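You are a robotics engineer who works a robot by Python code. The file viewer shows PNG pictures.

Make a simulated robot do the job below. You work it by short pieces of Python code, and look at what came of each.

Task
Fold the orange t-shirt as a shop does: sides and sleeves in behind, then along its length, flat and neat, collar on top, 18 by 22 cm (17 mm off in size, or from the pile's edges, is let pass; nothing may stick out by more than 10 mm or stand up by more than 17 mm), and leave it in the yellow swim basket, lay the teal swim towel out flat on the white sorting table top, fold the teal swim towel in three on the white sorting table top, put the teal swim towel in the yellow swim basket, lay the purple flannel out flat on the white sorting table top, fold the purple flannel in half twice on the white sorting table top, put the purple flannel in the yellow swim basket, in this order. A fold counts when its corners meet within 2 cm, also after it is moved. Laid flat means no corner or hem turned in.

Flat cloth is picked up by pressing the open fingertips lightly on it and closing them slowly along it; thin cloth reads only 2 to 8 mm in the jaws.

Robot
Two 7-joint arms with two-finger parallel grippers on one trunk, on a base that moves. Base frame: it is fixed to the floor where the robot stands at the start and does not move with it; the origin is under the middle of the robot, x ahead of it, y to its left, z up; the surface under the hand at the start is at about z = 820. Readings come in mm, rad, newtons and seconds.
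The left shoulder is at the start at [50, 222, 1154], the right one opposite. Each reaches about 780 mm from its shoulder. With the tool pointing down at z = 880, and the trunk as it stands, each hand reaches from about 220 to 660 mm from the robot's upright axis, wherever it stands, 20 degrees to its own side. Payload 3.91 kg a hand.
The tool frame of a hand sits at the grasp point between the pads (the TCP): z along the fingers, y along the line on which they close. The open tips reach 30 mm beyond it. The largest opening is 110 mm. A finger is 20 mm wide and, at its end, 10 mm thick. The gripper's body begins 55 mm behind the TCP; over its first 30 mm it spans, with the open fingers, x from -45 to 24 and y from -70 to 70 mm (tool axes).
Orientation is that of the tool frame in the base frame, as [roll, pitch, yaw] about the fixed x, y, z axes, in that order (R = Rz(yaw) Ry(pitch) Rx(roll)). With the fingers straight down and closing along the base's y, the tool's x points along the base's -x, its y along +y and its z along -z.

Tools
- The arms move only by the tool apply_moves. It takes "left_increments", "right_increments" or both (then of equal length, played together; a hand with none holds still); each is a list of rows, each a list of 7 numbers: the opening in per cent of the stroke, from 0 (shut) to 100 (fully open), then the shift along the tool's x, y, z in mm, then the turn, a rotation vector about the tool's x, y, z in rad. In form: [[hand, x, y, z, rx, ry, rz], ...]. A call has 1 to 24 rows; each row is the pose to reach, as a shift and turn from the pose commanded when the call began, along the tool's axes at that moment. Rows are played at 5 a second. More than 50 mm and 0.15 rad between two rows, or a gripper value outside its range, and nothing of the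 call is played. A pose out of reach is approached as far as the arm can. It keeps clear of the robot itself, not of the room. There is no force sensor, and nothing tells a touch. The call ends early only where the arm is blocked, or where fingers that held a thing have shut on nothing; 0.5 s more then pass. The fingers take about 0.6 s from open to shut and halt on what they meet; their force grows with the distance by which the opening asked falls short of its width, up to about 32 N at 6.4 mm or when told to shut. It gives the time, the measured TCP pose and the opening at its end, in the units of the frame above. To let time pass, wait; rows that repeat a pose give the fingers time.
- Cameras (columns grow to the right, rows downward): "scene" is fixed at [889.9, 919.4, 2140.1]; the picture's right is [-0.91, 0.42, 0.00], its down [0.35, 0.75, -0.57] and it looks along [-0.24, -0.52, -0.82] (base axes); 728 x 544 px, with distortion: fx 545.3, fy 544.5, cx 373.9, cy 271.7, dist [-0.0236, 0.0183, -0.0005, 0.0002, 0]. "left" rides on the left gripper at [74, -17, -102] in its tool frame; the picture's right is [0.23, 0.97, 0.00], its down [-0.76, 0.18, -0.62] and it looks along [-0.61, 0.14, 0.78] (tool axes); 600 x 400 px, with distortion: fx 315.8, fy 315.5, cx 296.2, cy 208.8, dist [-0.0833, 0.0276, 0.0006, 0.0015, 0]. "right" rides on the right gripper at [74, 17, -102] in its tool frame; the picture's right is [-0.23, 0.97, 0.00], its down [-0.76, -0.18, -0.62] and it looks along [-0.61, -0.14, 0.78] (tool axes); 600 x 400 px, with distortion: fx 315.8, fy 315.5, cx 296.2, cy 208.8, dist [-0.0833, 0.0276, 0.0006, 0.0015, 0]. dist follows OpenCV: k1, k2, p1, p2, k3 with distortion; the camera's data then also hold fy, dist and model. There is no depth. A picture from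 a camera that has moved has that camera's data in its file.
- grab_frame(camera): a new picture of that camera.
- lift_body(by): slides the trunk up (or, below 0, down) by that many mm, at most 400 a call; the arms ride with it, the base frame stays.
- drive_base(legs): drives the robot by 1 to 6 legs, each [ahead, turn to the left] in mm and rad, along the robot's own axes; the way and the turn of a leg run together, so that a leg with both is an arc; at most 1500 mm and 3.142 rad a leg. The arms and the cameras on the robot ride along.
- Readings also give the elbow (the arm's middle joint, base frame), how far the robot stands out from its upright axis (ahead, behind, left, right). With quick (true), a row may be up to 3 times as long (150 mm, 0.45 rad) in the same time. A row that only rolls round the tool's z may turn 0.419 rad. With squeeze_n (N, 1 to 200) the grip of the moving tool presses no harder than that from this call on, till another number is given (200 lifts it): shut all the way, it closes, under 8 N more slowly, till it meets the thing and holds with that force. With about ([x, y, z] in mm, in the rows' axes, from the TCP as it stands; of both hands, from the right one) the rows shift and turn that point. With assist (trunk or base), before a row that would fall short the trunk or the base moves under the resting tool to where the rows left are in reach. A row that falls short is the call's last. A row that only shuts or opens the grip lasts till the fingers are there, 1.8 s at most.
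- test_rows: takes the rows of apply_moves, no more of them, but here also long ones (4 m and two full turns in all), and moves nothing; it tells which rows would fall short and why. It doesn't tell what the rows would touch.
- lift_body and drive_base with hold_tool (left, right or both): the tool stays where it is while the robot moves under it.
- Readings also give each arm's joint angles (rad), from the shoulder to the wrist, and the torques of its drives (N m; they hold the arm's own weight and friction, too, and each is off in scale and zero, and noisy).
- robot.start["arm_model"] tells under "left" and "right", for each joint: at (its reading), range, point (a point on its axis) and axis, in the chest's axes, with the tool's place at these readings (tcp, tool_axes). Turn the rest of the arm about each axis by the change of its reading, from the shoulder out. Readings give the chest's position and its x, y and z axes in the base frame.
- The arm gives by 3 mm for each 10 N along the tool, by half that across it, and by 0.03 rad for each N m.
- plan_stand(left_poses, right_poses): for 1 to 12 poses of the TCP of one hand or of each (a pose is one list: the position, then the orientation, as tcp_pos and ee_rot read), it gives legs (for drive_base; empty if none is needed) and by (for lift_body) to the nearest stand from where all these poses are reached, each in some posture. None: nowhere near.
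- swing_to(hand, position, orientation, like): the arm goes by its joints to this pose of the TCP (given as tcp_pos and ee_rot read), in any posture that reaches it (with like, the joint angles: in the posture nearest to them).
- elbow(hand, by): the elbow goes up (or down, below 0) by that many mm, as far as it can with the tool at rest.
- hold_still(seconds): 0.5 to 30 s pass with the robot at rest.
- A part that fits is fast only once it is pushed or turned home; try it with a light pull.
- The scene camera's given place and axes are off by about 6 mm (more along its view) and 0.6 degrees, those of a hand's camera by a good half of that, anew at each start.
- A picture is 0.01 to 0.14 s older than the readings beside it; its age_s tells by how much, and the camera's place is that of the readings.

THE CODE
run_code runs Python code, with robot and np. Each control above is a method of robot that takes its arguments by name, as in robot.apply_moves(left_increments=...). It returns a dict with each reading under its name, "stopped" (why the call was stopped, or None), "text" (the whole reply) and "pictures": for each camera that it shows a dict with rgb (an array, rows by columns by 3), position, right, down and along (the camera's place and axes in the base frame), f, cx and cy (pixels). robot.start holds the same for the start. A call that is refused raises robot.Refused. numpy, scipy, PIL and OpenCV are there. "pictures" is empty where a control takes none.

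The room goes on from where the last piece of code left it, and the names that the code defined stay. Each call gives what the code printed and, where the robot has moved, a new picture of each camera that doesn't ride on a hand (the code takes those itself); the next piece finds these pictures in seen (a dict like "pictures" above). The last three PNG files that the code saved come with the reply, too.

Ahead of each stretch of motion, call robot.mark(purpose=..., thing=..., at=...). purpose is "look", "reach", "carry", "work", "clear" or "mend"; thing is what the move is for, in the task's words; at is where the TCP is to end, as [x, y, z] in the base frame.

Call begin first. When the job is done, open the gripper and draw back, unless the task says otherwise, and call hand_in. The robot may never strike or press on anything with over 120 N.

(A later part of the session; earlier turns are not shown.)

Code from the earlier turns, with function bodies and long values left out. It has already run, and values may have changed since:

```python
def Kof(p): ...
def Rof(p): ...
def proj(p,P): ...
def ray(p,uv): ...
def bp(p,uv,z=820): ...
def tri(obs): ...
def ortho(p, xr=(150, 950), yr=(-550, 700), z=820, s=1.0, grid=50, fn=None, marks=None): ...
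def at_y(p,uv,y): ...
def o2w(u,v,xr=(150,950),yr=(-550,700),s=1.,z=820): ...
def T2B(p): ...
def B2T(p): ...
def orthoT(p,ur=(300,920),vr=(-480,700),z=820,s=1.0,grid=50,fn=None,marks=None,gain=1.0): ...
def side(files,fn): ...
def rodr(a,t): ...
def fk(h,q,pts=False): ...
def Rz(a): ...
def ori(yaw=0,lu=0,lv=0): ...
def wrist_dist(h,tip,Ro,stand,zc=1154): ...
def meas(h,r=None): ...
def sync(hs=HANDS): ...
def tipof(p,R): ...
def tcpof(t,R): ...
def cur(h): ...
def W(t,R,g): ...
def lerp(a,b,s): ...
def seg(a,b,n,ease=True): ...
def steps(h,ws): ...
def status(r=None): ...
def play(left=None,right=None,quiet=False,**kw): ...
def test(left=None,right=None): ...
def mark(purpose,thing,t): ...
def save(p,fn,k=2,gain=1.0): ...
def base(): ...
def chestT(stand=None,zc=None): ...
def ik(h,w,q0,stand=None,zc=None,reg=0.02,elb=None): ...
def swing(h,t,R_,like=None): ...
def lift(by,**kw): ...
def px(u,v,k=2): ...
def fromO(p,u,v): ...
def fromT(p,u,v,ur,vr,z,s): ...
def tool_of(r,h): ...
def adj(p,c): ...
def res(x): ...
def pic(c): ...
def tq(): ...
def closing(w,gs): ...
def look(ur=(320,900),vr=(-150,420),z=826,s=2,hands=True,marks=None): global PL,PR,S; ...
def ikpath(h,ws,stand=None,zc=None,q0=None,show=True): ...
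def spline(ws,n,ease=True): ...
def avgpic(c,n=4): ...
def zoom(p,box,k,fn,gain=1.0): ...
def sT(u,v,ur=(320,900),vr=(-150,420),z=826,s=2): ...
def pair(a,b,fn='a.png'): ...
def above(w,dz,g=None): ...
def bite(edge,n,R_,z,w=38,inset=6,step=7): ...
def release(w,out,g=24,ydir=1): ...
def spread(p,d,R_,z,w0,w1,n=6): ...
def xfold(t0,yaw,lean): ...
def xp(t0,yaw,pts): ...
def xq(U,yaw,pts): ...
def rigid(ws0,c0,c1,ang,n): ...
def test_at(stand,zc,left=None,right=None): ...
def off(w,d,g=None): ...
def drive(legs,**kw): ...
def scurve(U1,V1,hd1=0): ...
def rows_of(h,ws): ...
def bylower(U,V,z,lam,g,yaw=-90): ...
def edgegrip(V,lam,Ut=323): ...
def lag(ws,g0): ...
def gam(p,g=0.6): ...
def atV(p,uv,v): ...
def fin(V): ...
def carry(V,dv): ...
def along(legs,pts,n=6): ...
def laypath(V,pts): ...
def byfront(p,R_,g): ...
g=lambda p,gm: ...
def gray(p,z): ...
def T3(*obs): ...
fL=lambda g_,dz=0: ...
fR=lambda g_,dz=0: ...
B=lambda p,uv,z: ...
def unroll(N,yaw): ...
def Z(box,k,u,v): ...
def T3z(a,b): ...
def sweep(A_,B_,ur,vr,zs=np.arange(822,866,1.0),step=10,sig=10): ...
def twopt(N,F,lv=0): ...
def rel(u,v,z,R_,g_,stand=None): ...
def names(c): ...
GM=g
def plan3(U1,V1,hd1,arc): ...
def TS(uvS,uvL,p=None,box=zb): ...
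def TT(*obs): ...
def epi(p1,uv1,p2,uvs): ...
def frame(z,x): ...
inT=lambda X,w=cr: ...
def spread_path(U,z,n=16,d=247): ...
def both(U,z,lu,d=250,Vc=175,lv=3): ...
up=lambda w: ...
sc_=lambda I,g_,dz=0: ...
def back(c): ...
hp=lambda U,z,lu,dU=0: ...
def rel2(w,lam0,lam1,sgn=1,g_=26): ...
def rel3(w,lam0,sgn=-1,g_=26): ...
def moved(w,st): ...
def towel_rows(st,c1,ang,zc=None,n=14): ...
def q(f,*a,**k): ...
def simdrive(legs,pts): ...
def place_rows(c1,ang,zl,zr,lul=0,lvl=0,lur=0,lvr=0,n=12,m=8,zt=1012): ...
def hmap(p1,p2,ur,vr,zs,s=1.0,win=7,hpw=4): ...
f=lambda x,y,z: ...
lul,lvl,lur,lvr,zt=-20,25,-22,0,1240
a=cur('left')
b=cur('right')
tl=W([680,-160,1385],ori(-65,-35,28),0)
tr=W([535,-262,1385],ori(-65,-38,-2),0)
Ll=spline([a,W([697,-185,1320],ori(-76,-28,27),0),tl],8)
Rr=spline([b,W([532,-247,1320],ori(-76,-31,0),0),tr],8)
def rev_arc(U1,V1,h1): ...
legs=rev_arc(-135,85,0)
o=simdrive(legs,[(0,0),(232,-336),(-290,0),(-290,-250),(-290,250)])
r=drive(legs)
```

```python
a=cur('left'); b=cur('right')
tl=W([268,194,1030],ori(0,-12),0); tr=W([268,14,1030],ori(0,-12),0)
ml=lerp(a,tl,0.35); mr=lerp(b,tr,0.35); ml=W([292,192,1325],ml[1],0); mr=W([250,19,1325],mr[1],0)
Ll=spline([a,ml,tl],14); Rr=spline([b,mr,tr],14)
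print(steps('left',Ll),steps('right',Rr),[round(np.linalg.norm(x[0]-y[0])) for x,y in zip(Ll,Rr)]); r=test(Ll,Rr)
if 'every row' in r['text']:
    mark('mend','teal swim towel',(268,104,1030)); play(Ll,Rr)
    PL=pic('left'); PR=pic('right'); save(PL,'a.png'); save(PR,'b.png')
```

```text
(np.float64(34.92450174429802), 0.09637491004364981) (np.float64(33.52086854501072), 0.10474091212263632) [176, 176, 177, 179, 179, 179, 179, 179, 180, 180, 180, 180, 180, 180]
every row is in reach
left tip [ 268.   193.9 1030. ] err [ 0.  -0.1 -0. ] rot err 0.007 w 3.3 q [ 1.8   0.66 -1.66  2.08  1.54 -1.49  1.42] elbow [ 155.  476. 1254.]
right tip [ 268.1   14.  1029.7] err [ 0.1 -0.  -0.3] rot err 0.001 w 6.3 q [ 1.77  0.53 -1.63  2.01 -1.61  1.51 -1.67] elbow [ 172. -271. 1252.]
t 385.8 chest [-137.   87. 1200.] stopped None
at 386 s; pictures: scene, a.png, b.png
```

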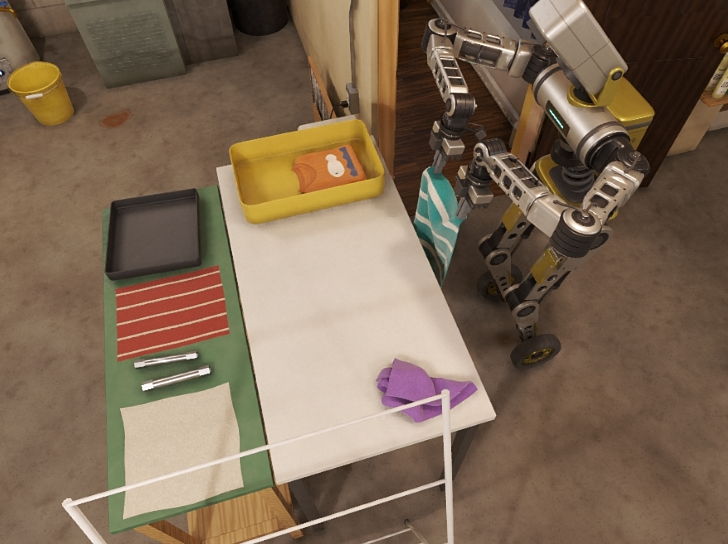

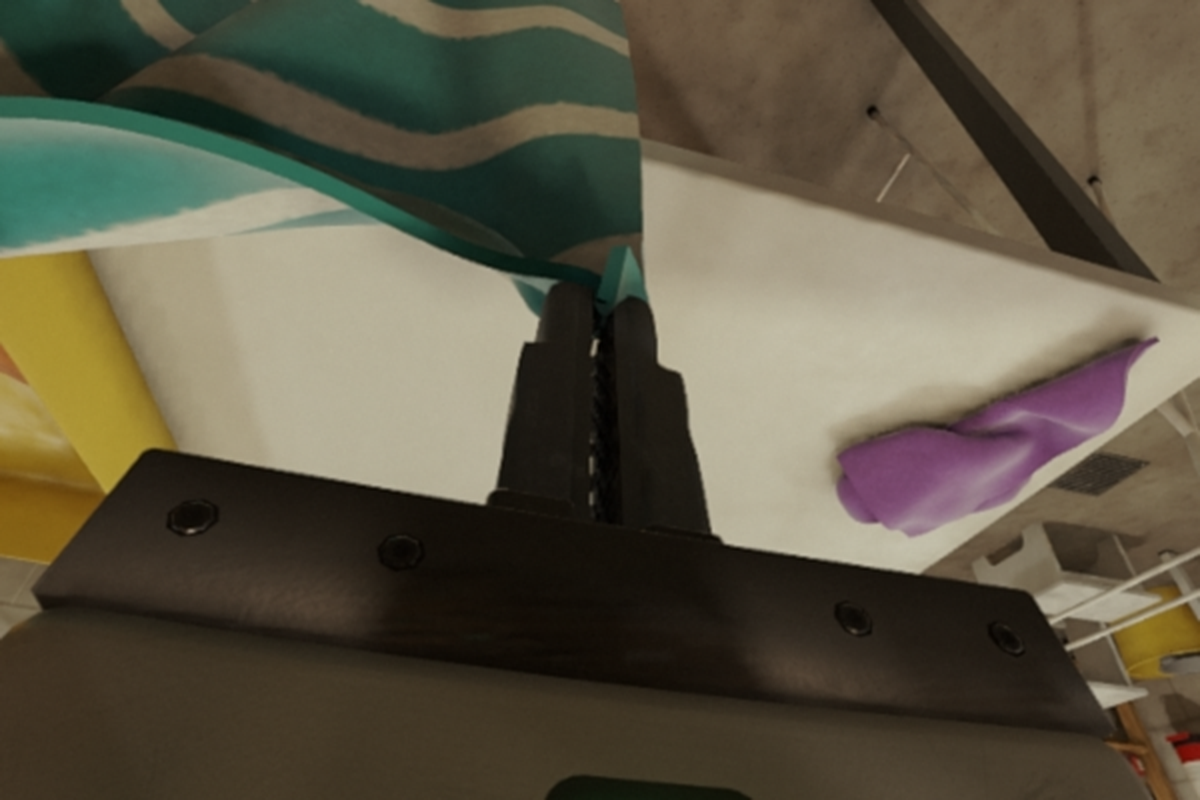

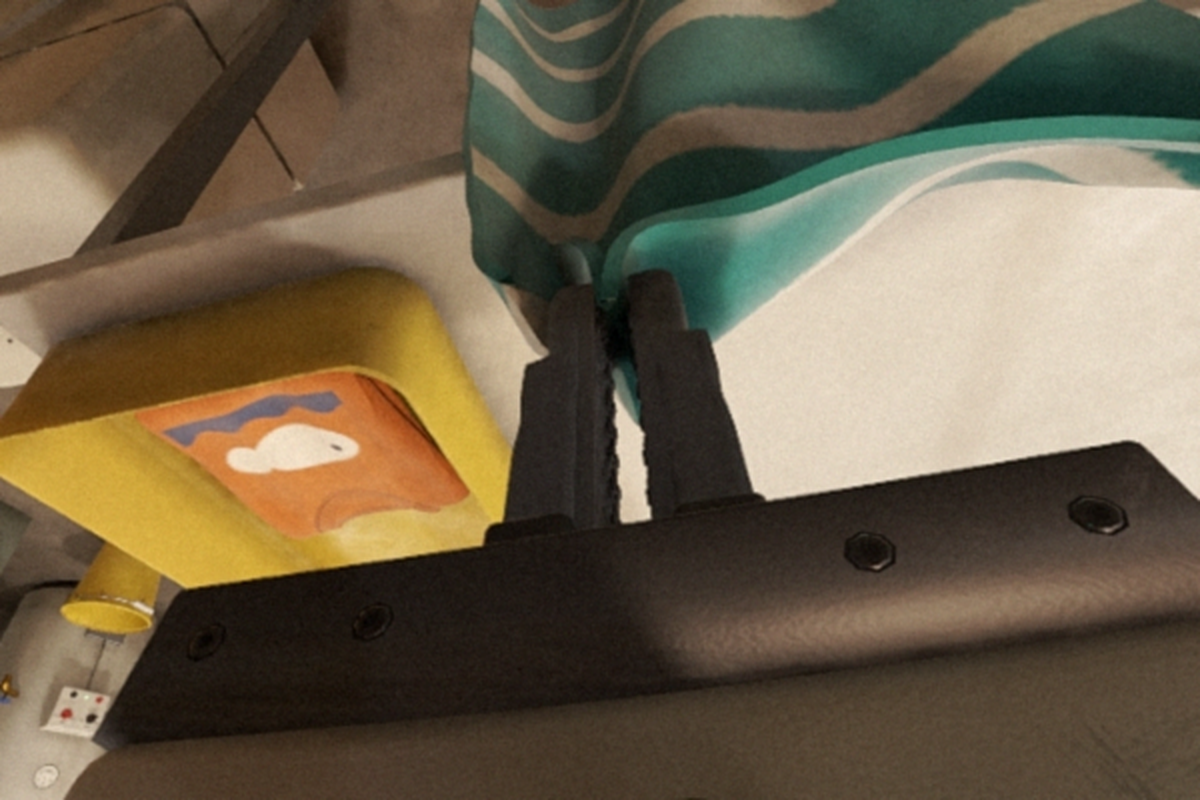

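```python
mark('mend','teal swim towel',(775,104,950))
r=drive([[300,np.radians(0.4)]])
a=cur('left'); b=cur('right')
tl=W([765,197,945],ori(0,-14),0); tr=W([765,11,945],ori(0,-14),0)
Ll=spline([a,W([660,196,965],ori(0,-13),0),tl],9); Rr=spline([b,W([660,12,965],ori(0,-13),0),tr],9)
print(a[0],b[0],steps('left',Ll),steps('right',Rr)); r=test(Ll,Rr)
if 'every row' in r['text']: play(Ll,Rr)
look(ur=(280,900),vr=(-150,330),z=824,s=2)
```

```text
base [156.7  84.1   0.3] None
[ 565.66612377  194.6419378  1030.59074535] [ 566.20697743   15.47578829 1029.75287065] (np.float64(29.27564526110934), 0.00484404777829284) (np.float64(29.043547495744757), 0.004990724658047049)
every row is in reach
left tip [764.5 196.9 944.9] err [-0.5 -0.1 -0.1] rot err 0.003 w 3.3 q [ 1.56  0.34 -1.71  1.14  1.44 -1.27  0.84] elbow [ 498.  388. 1195.]
right tip [765.1  11.4 945.1] err [0.1 0.4 0.1] rot err 0.002 w 6.3 q [ 1.55  0.24 -1.7   1.07 -1.71  1.28 -2.27] elbow [ 504. -187. 1193.]
t 391.3 chest [ 161.   86. 1201.] stopped None
at 392 s; pictures: scene, b.png, c.png, a.png
```

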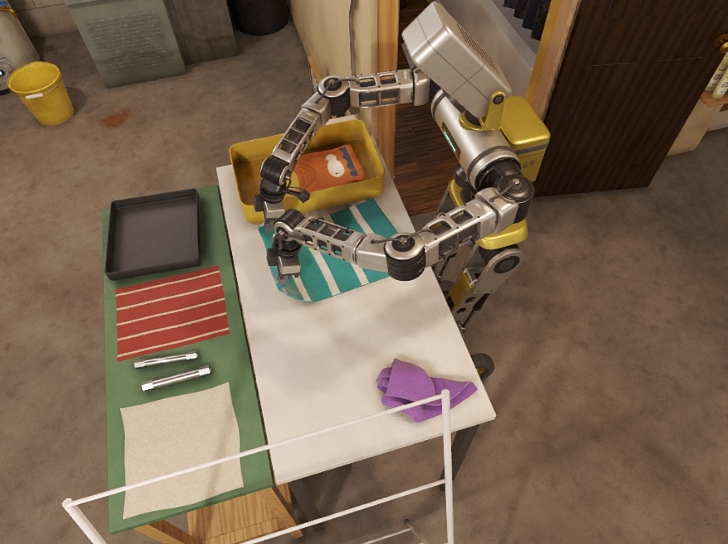

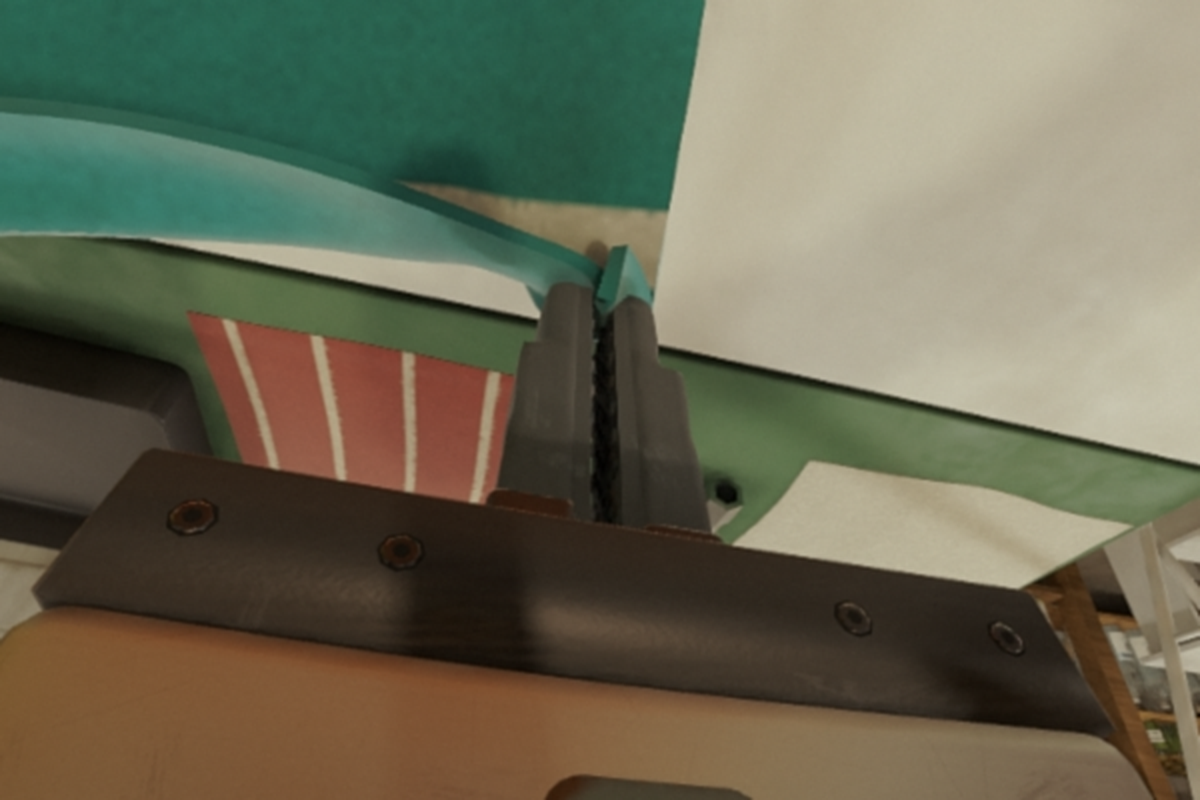

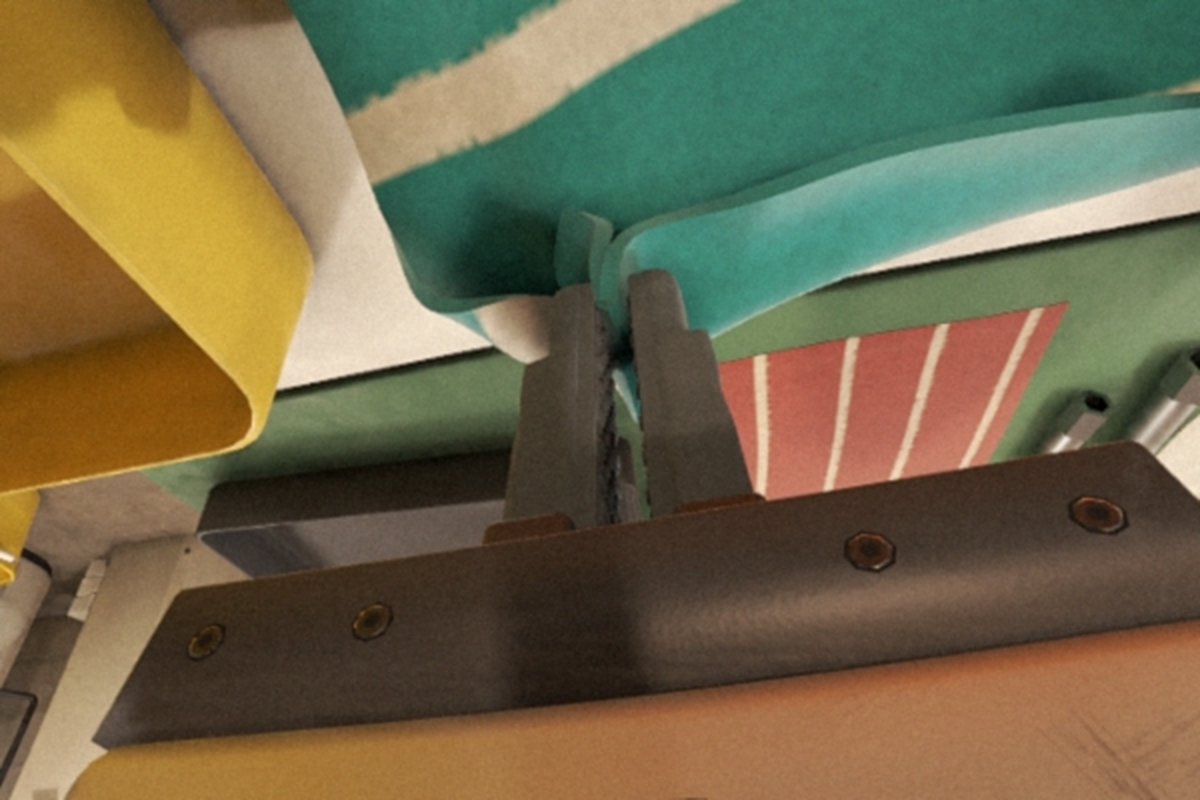

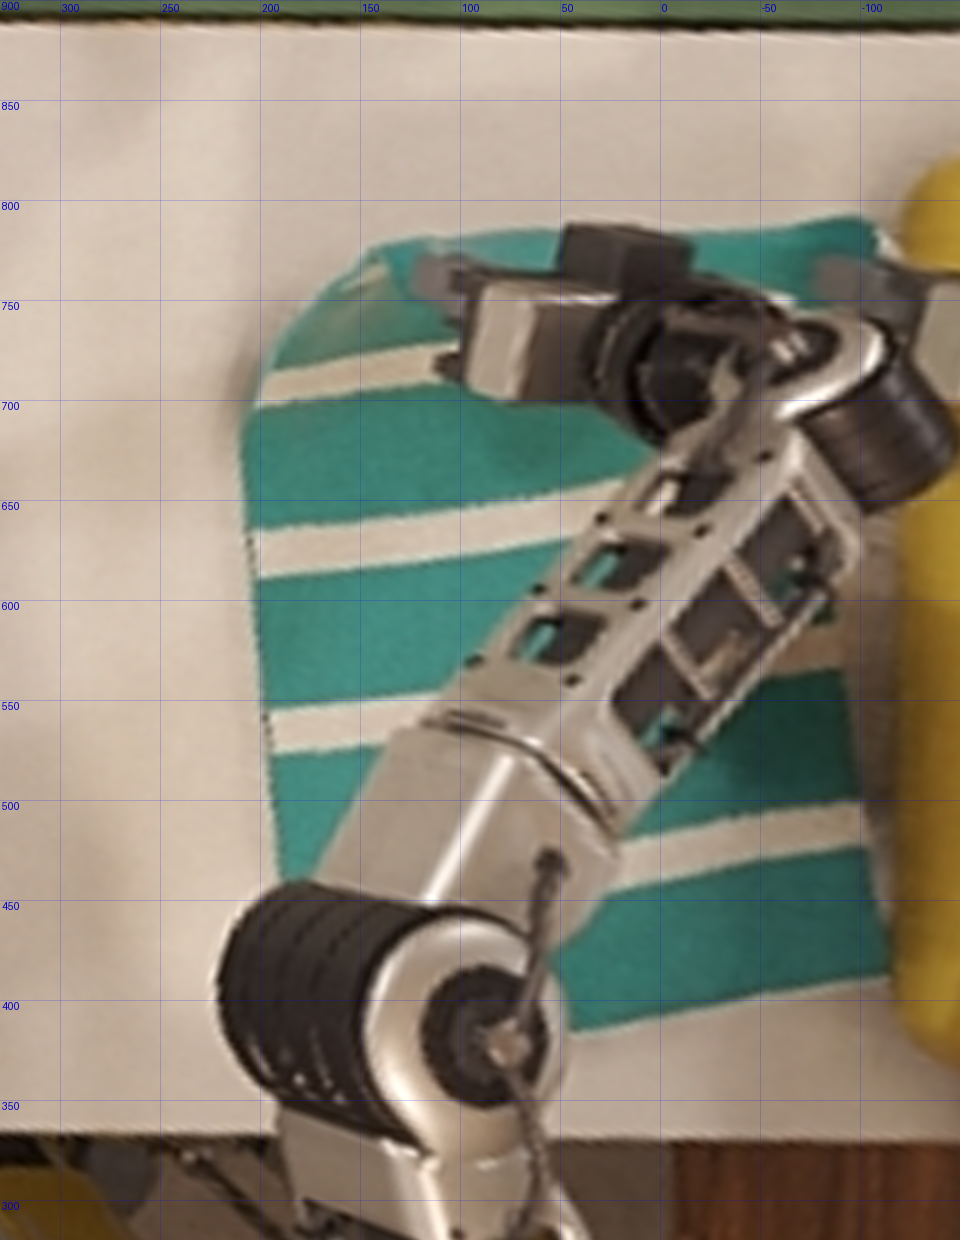

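```python
a=cur('left'); b=cur('right')
tl=W([815,212,942],ori(-8,-20),0); tr=W([772,30,942],ori(-8,-14),0)
Ll=seg(a,tl,6); Rr=seg(b,tr,6)
r=test(Ll,Rr)
if 'every row' in r['text']: play(Ll,Rr)
look(ur=(280,900),vr=(-150,330),z=824,s=2)
```

```text
every row is in reach
left tip [814.7 211.7 941.8] err [-0.3 -0.3 -0.2] rot err 0.004 w 3.3 q [ 1.53  0.28 -1.7   0.94  1.39 -1.17  0.59] elbow [ 502.  371. 1187.]
right tip [772.6  30.  942.3] err [0.6 0.  0.3] rot err 0.007 w 6.3 q [ 1.54  0.16 -1.69  0.98 -1.72  1.28 -2.15] elbow [ 507. -164. 1190.]
t 393.6 chest [ 161.   86. 1201.] stopped None
at 394 s; pictures: scene, b.png, c.png, a.png
```

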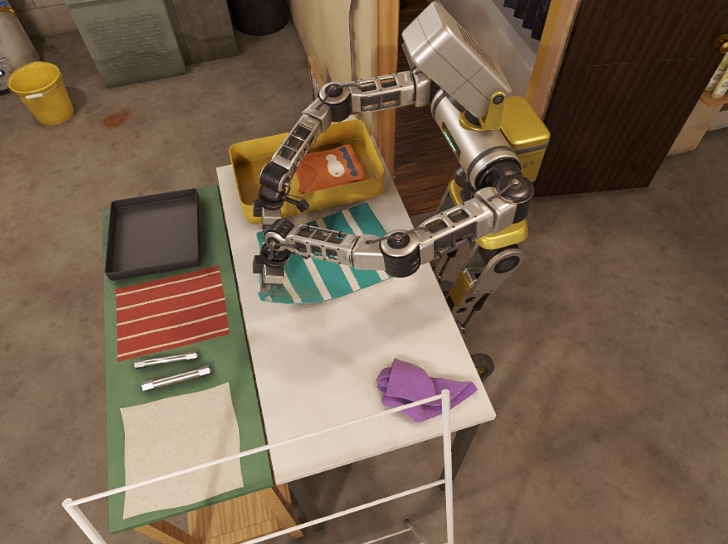

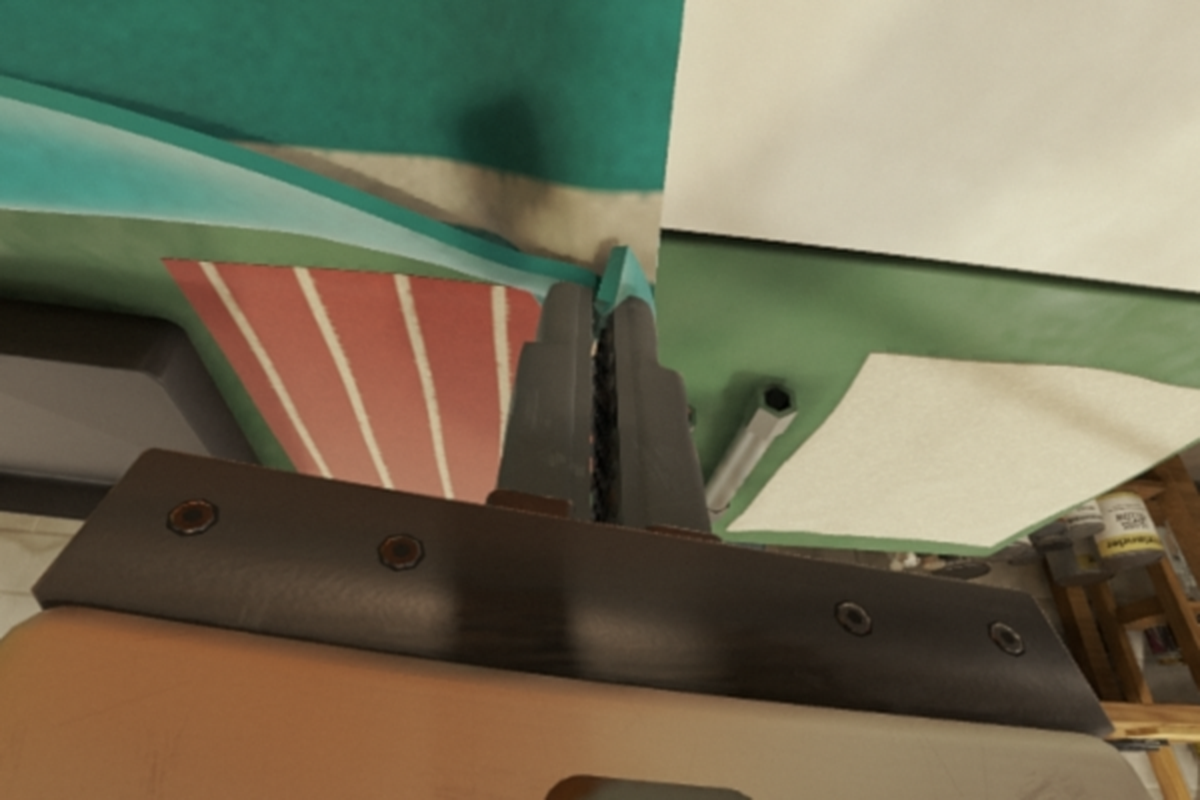

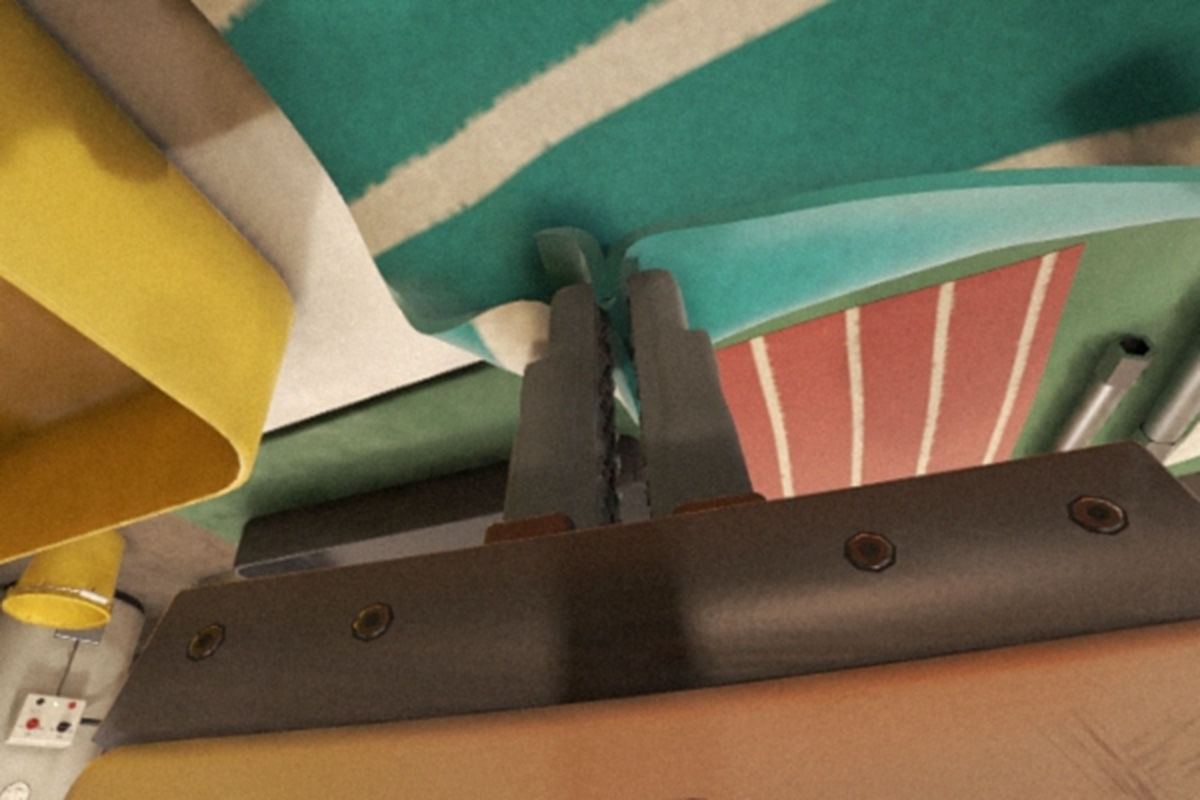

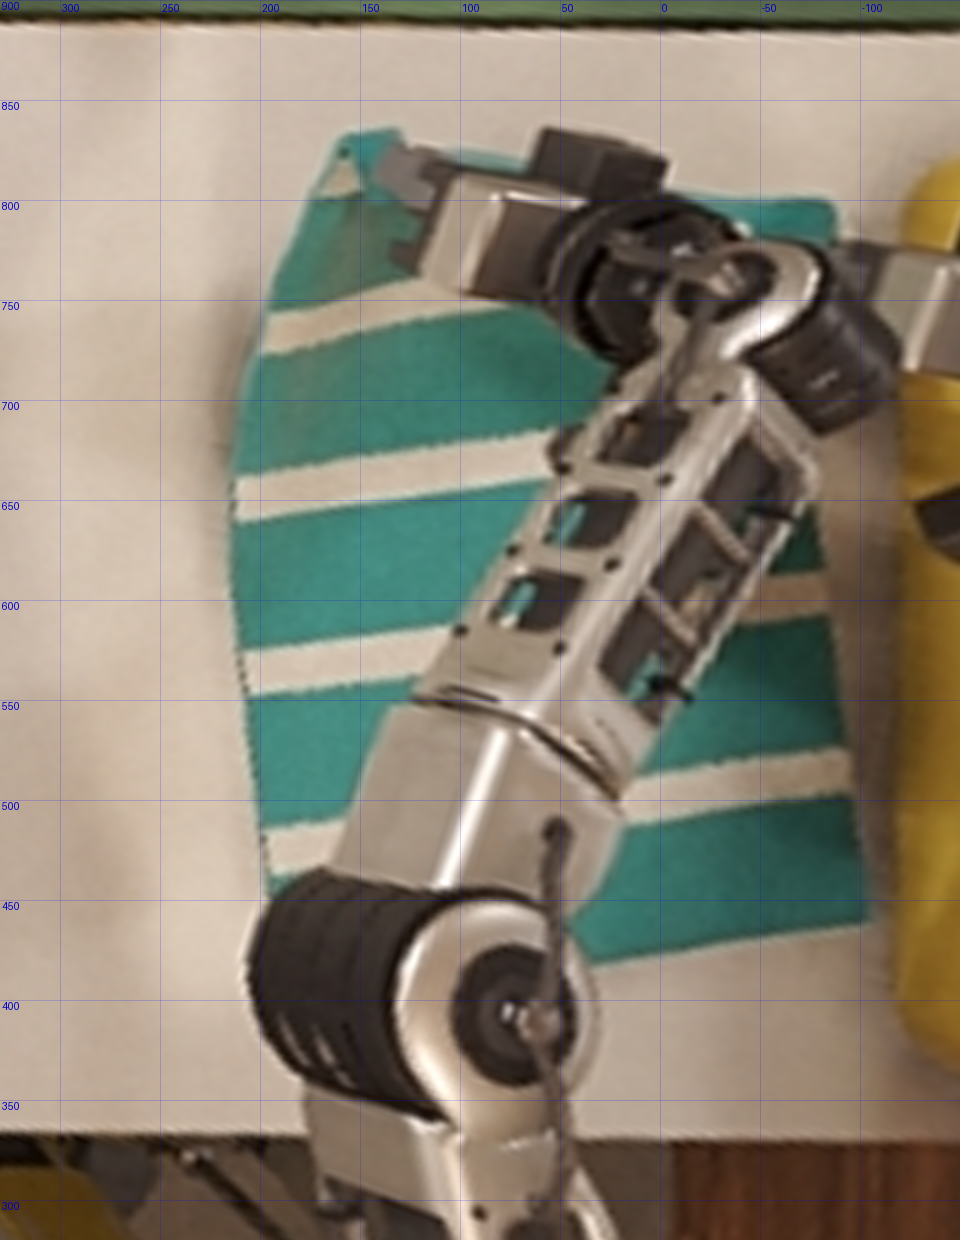

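```python
th=7.7; e=np.array([np.cos(np.radians(th)),np.sin(np.radians(th)),0]); nrm=np.array([e[1],-e[0],0])
P_l=np.array([578,210,0.])+41*nrm+14*e; P_r=P_l+186*nrm+6*e
def fpath(w0,P):
    return spline([w0,W(P+150*e+[0,0,948],ori(th*0.6,-12),0),W(P+80*e+[0,0,920],ori(th,-7),0),W(P+35*e+[0,0,872],ori(th,-2),0),W(P+14*e+[0,0,838],ori(th),0)],13)
Ll=fpath(cur('left'),P_l); Rr=fpath(cur('right'),P_r)
print(P_l,P_r,steps('left',Ll),steps('right',Rr),[round(np.linalg.norm(x[0]-y[0])) for x,y in zip(Ll,Rr)])
r=test(Ll,Rr)
if 'every row' in r['text']:
    mark('work','teal swim towel',(P_l+P_r)/2+[0,0,826]); play(Ll,Rr)
look(ur=(380,850),vr=(-150,330),z=826,s=2)
```

```text
[597.3671984  171.24549541   0.        ] [628.23452808 -12.27346263   0.        ] (np.float64(27.745834542146287), 0.06560753973367114) (np.float64(27.102576774201907), 0.0704496337974433) [187, 188, 189, 189, 189, 187, 186, 186, 186, 186, 186, 186, 186]
every row is in reach
left tip [610.6 173.1 838.8] err [-0.6 -0.1  0.8] rot err 0.005 w 3.3 q [ 1.41  0.44 -1.81  1.56  1.41 -1.26  1.3 ] elbow [ 484.  417. 1149.]
right tip [642.3 -11.  837.8] err [ 0.1 -0.6 -0.2] rot err 0.004 w 6.3 q [ 1.4   0.41 -1.79  1.42 -1.69  1.26 -2.23] elbow [ 487. -237. 1147.]
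t 396.7 chest [ 161.   86. 1200.] stopped None
at 397 s; pictures: scene, b.png, c.png, a.png
```

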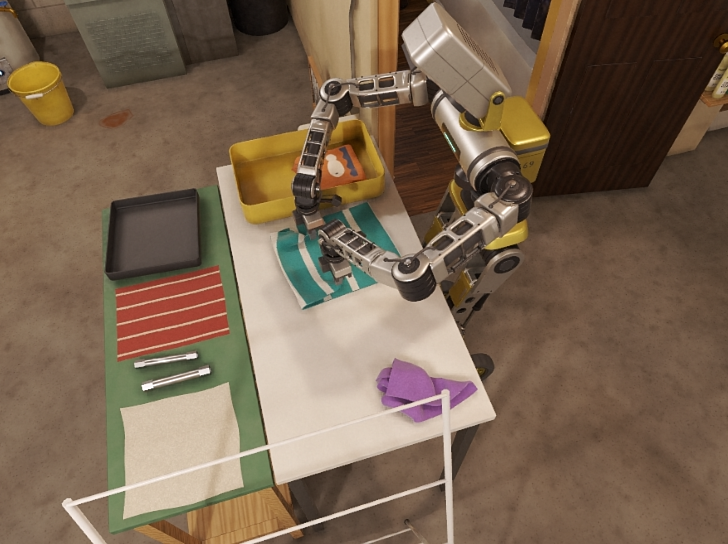

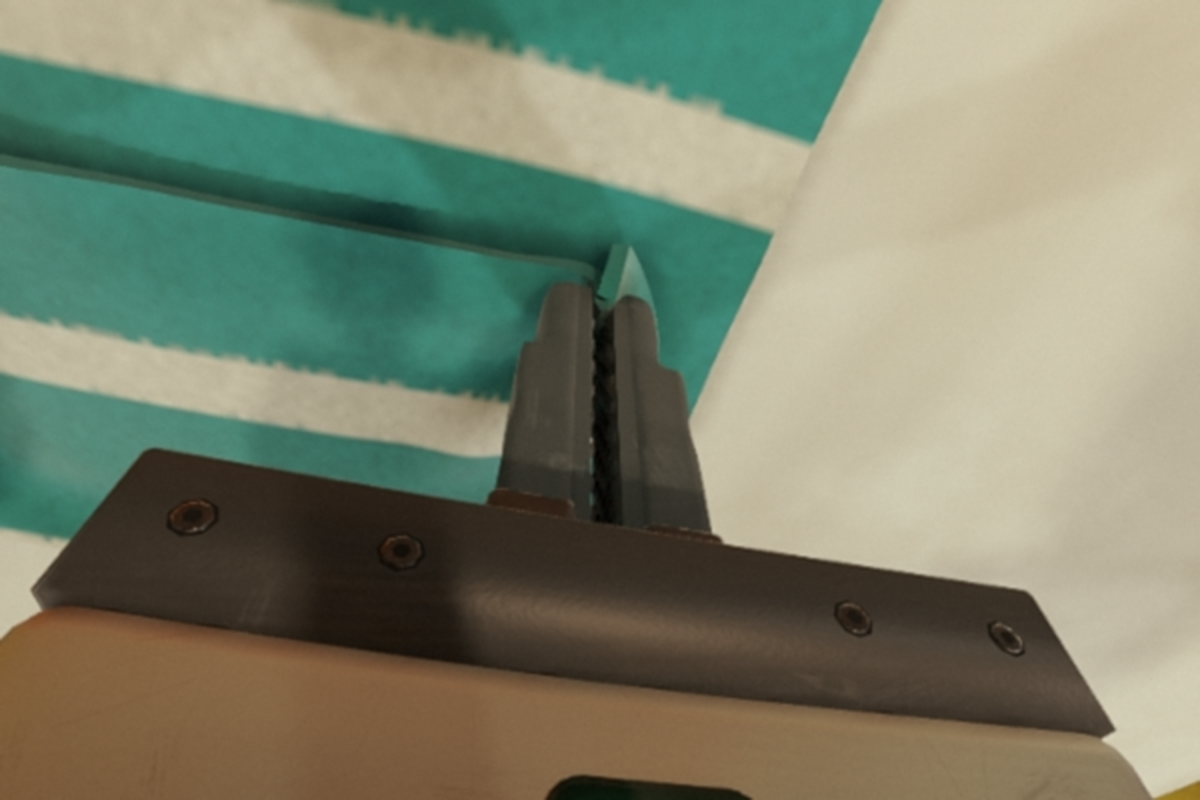

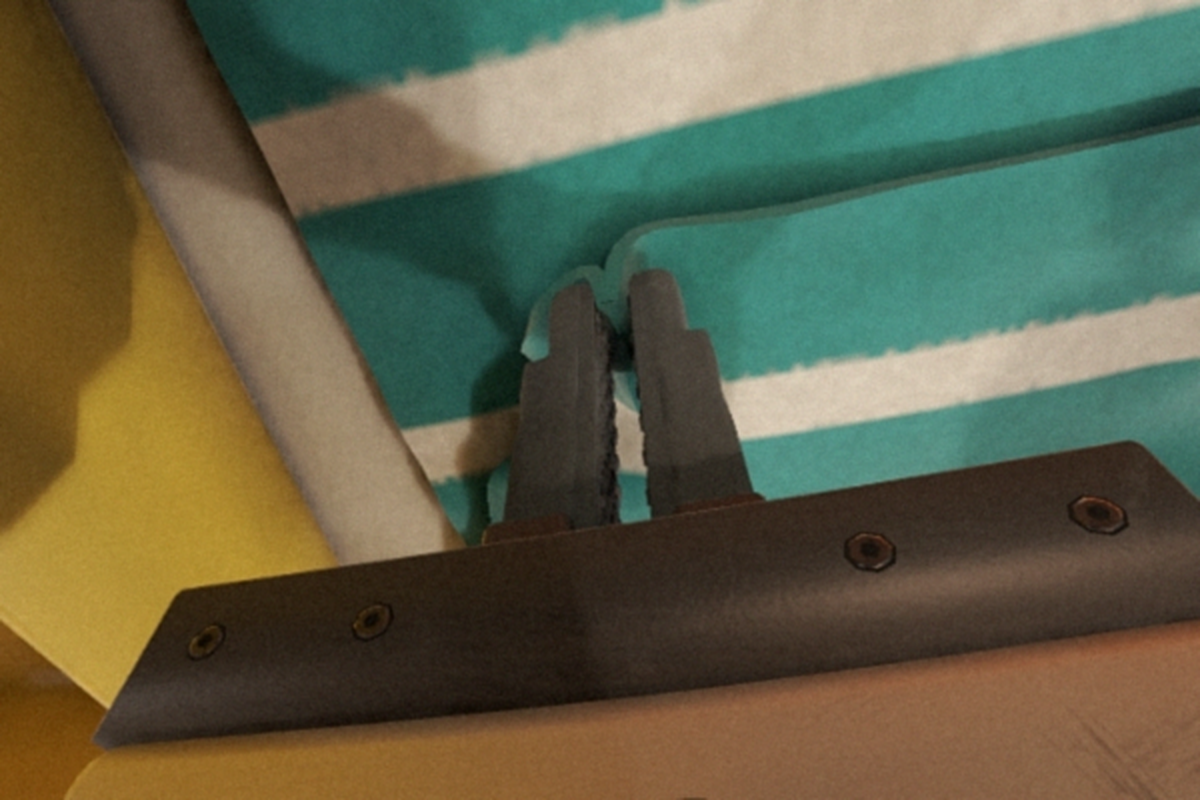

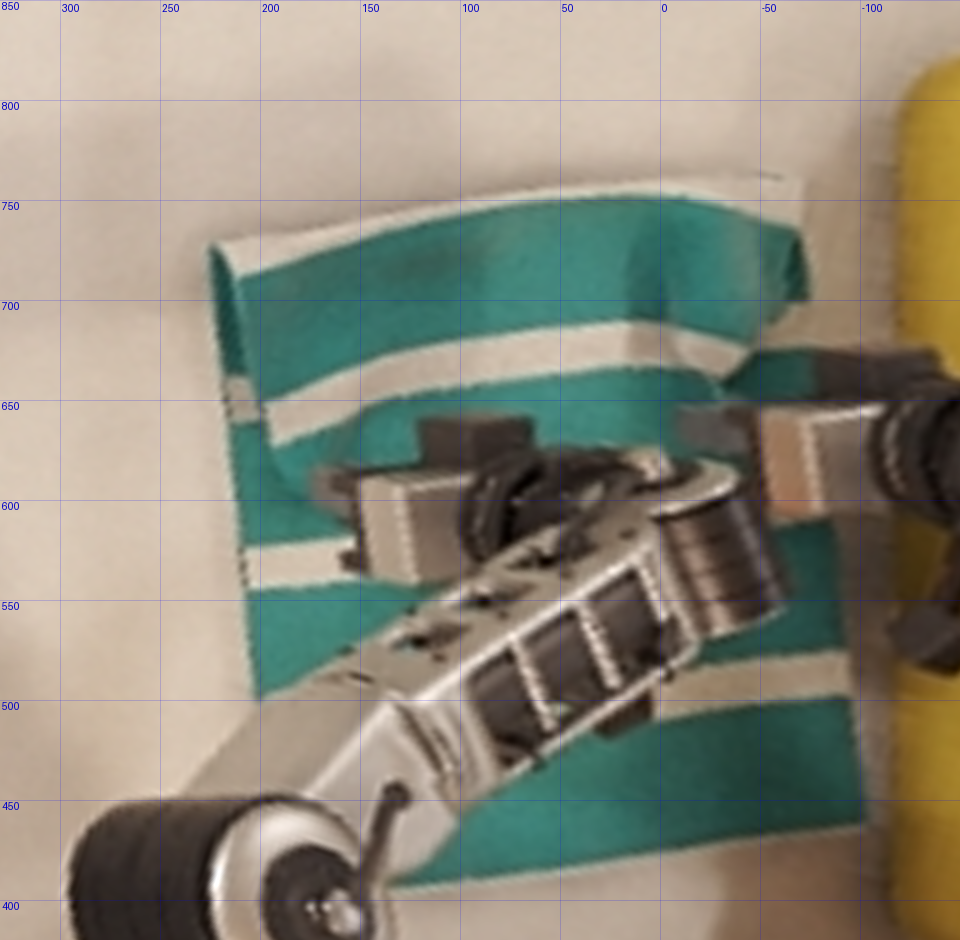

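```python
def tf(p): 
    p=np.array(p,float); d=p-[578,210,0]; return np.round([d@e,d@nrm,p[2]],1)
print('left tip',tf(cur('left')[0]),'right tip',tf(cur('right')[0]))
for nm,p,uv,z in [('L stripe edge/side',PL,(772,235),823),('L stripe edge',PL,(300,113),823),('L side',PL,(692,415),823),('L hem',PL,(560,262),836),('L hem mid',PL,(100,178),836),('L corner',PL,(628,246),832),
                  ('R stripe edge/side',PR,(298,217),823),('R stripe edge',PR,(900,73),823),('R side',PR,(403,430),823),('R hem',PR,(680,219),836),('R hem mid',PR,(1100,141),836),('R corner',PR,(523,350),835),
                  ('L stripe1',PL,(400,385),834),('R stripe1',PR,(800,370),834)]:
    print(nm,tf(B(p,uv,z)))
```

```text
left tip [ 28.  41. 838.] right tip [ 34. 227. 838.]
L stripe edge/side [  1.6   1.4 823. ]
L stripe edge [ -1.8 116.  823. ]
L side [ 61.    2.5 823. ]
L hem [ 15.1  52.  836. ]
L hem mid [ 17.2 156.4 836. ]
L corner [  9.2  37.  832. ]
R stripe edge/side [ -2.  297.7 823. ]
R stripe edge [ -1.3 158.6 823. ]
R side [ 66. 300. 823.]
R hem [ 15.1 209.7 836. ]
R hem mid [ 17.3 121.6 836. ]
R corner [ 40.1 252.9 835. ]
L stripe1 [ 61.3  87.5 834. ]
R stripe1 [ 63.3 185.1 834. ]
at 397 s; pictures: none, as the robot has not moved
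```

```python
def ft(a_,b_,z): return np.array([578,210,0.])+a_*e+b_*nrm+[0,0,z]
Rt=ori(th)
la,rl=spread(ft(13,42.6,0),-nrm,Rt,824.5,3.3,38,7)
ra,rr=spread(ft(19,223.8,0),nrm,Rt,824.5,6.3,66,7)
a=cur('left'); b=cur('right')
Ll=spline([a,W(la[0]+[2,0,9],Rt,0),W(la[0],Rt,0)],4); Rr=spline([b,W(ra[0]+[2,0,9],Rt,0),W(ra[0],Rt,0)],4)
rl=[W(w[0],w[1],max(w[2],0) if i else 0) for i,w in enumerate(rl)]; rr=[W(w[0],w[1],w[2] if i else 0) for i,w in enumerate(rr)]
rl[1]=W(rl[1][0],Rt,12); rl[2]=W(rl[2][0],Rt,15.5)
play(Ll+rl,Rr+rr)
look(ur=(380,850),vr=(-150,330),z=826,s=2)
```

```text
left tip [593.4 186.4 825.9] err [-0.6 -2.   1.4] rot err 0.008 w 38.5 q [ 1.39  0.49 -1.85  1.63  1.38 -1.22  1.32] elbow [ 477.  432. 1146.]
right tip [631.5 -40.3 827.1] err [0.3 1.6 2.6] rot err 0.009 w 65.9 q [ 1.38  0.51 -1.81  1.49 -1.72  1.23 -2.25] elbow [ 475. -263. 1144.]
t 399.4 chest [ 160.   86. 1200.] stopped None
at 399 s; pictures: scene, b.png, c.png, a.png
```

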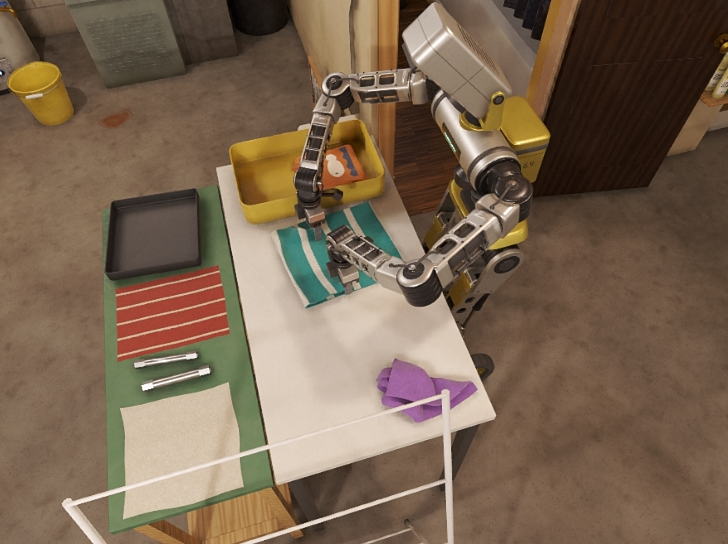

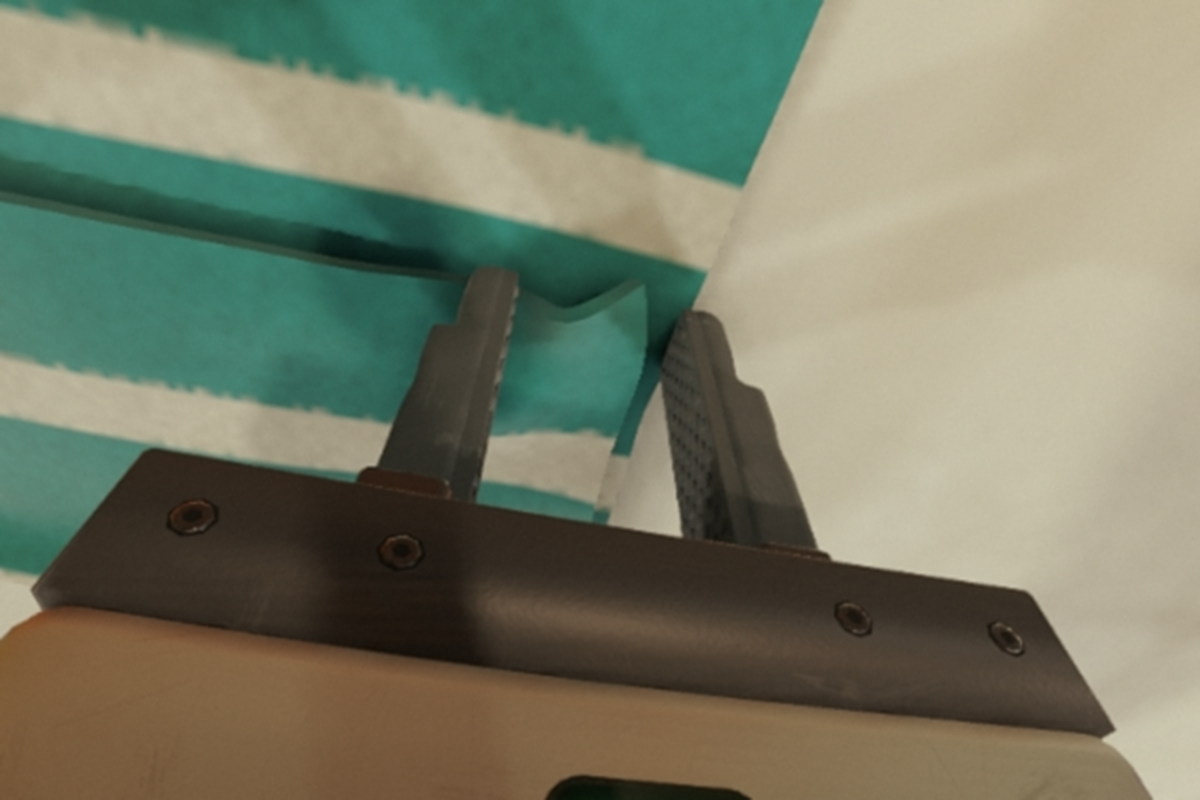

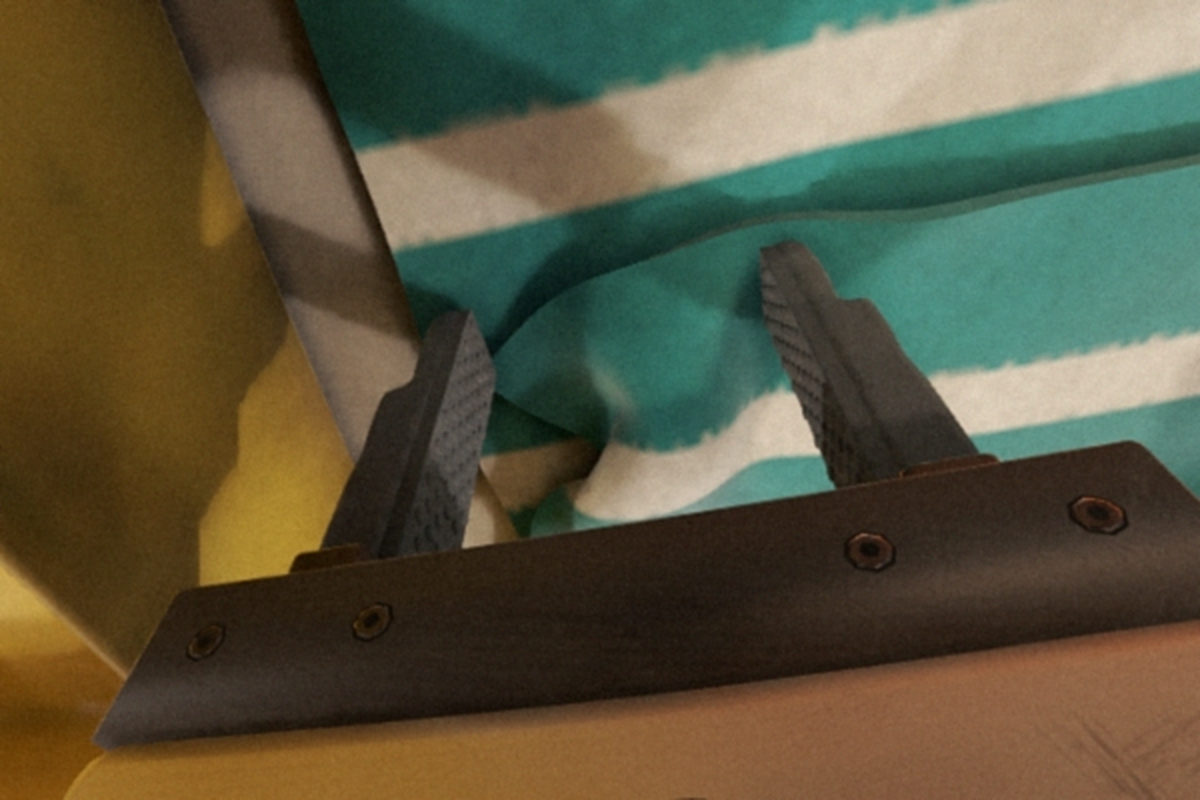

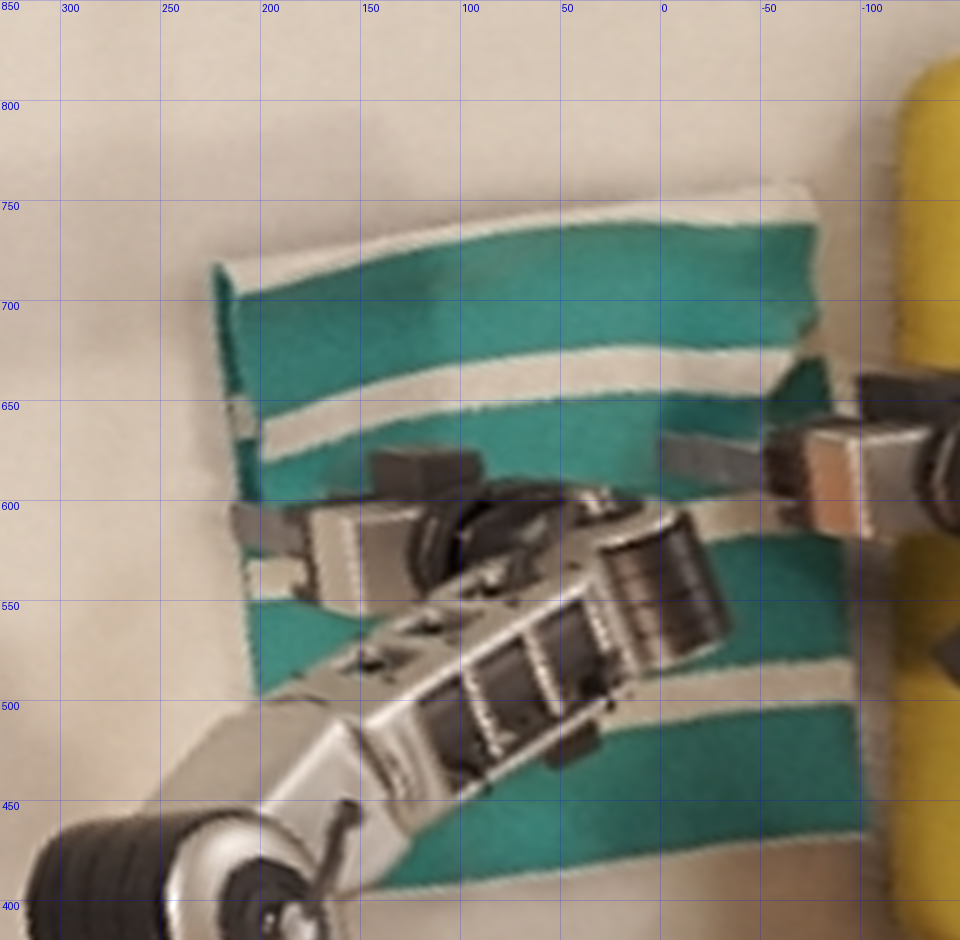

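```python
a=cur('left'); b=cur('right')
mark('clear','teal swim towel',(590,80,880))
play(spline([a,above(a,20),off(a,[-8,0,50])],4),spline([b,above(b,20),off(b,[-8,4,50])],4))
PL=avgpic('left',4); PR=avgpic('right',4); S=avgpic('scene',3)
orthoT(PL,ur=(540,760),vr=(60,260),z=826,s=4,grid=20,fn='a.png'); orthoT(PR,ur=(560,780),vr=(-110,90),z=826,s=4,grid=20,fn='b.png'); save(GM(PR,0.7),'c.png')
```

```text
left tip [585.1 188.4 874.4] err [-1.   0.1 -0.1] rot err 0.005 w 38.1 q [ 1.47  0.54 -1.79  1.74  1.44 -1.32  1.36] elbow [ 474.  444. 1169.]
right tip [623.8 -38.1 874.9] err [ 0.5 -0.2  0.4] rot err 0.006 w 65.5 q [ 1.47  0.55 -1.77  1.6  -1.68  1.32 -2.2 ] elbow [ 473. -274. 1168.]
t 400.7 chest [ 161.   86. 1200.] stopped None
at 401 s; pictures: scene, a.png, b.png, c.png
```

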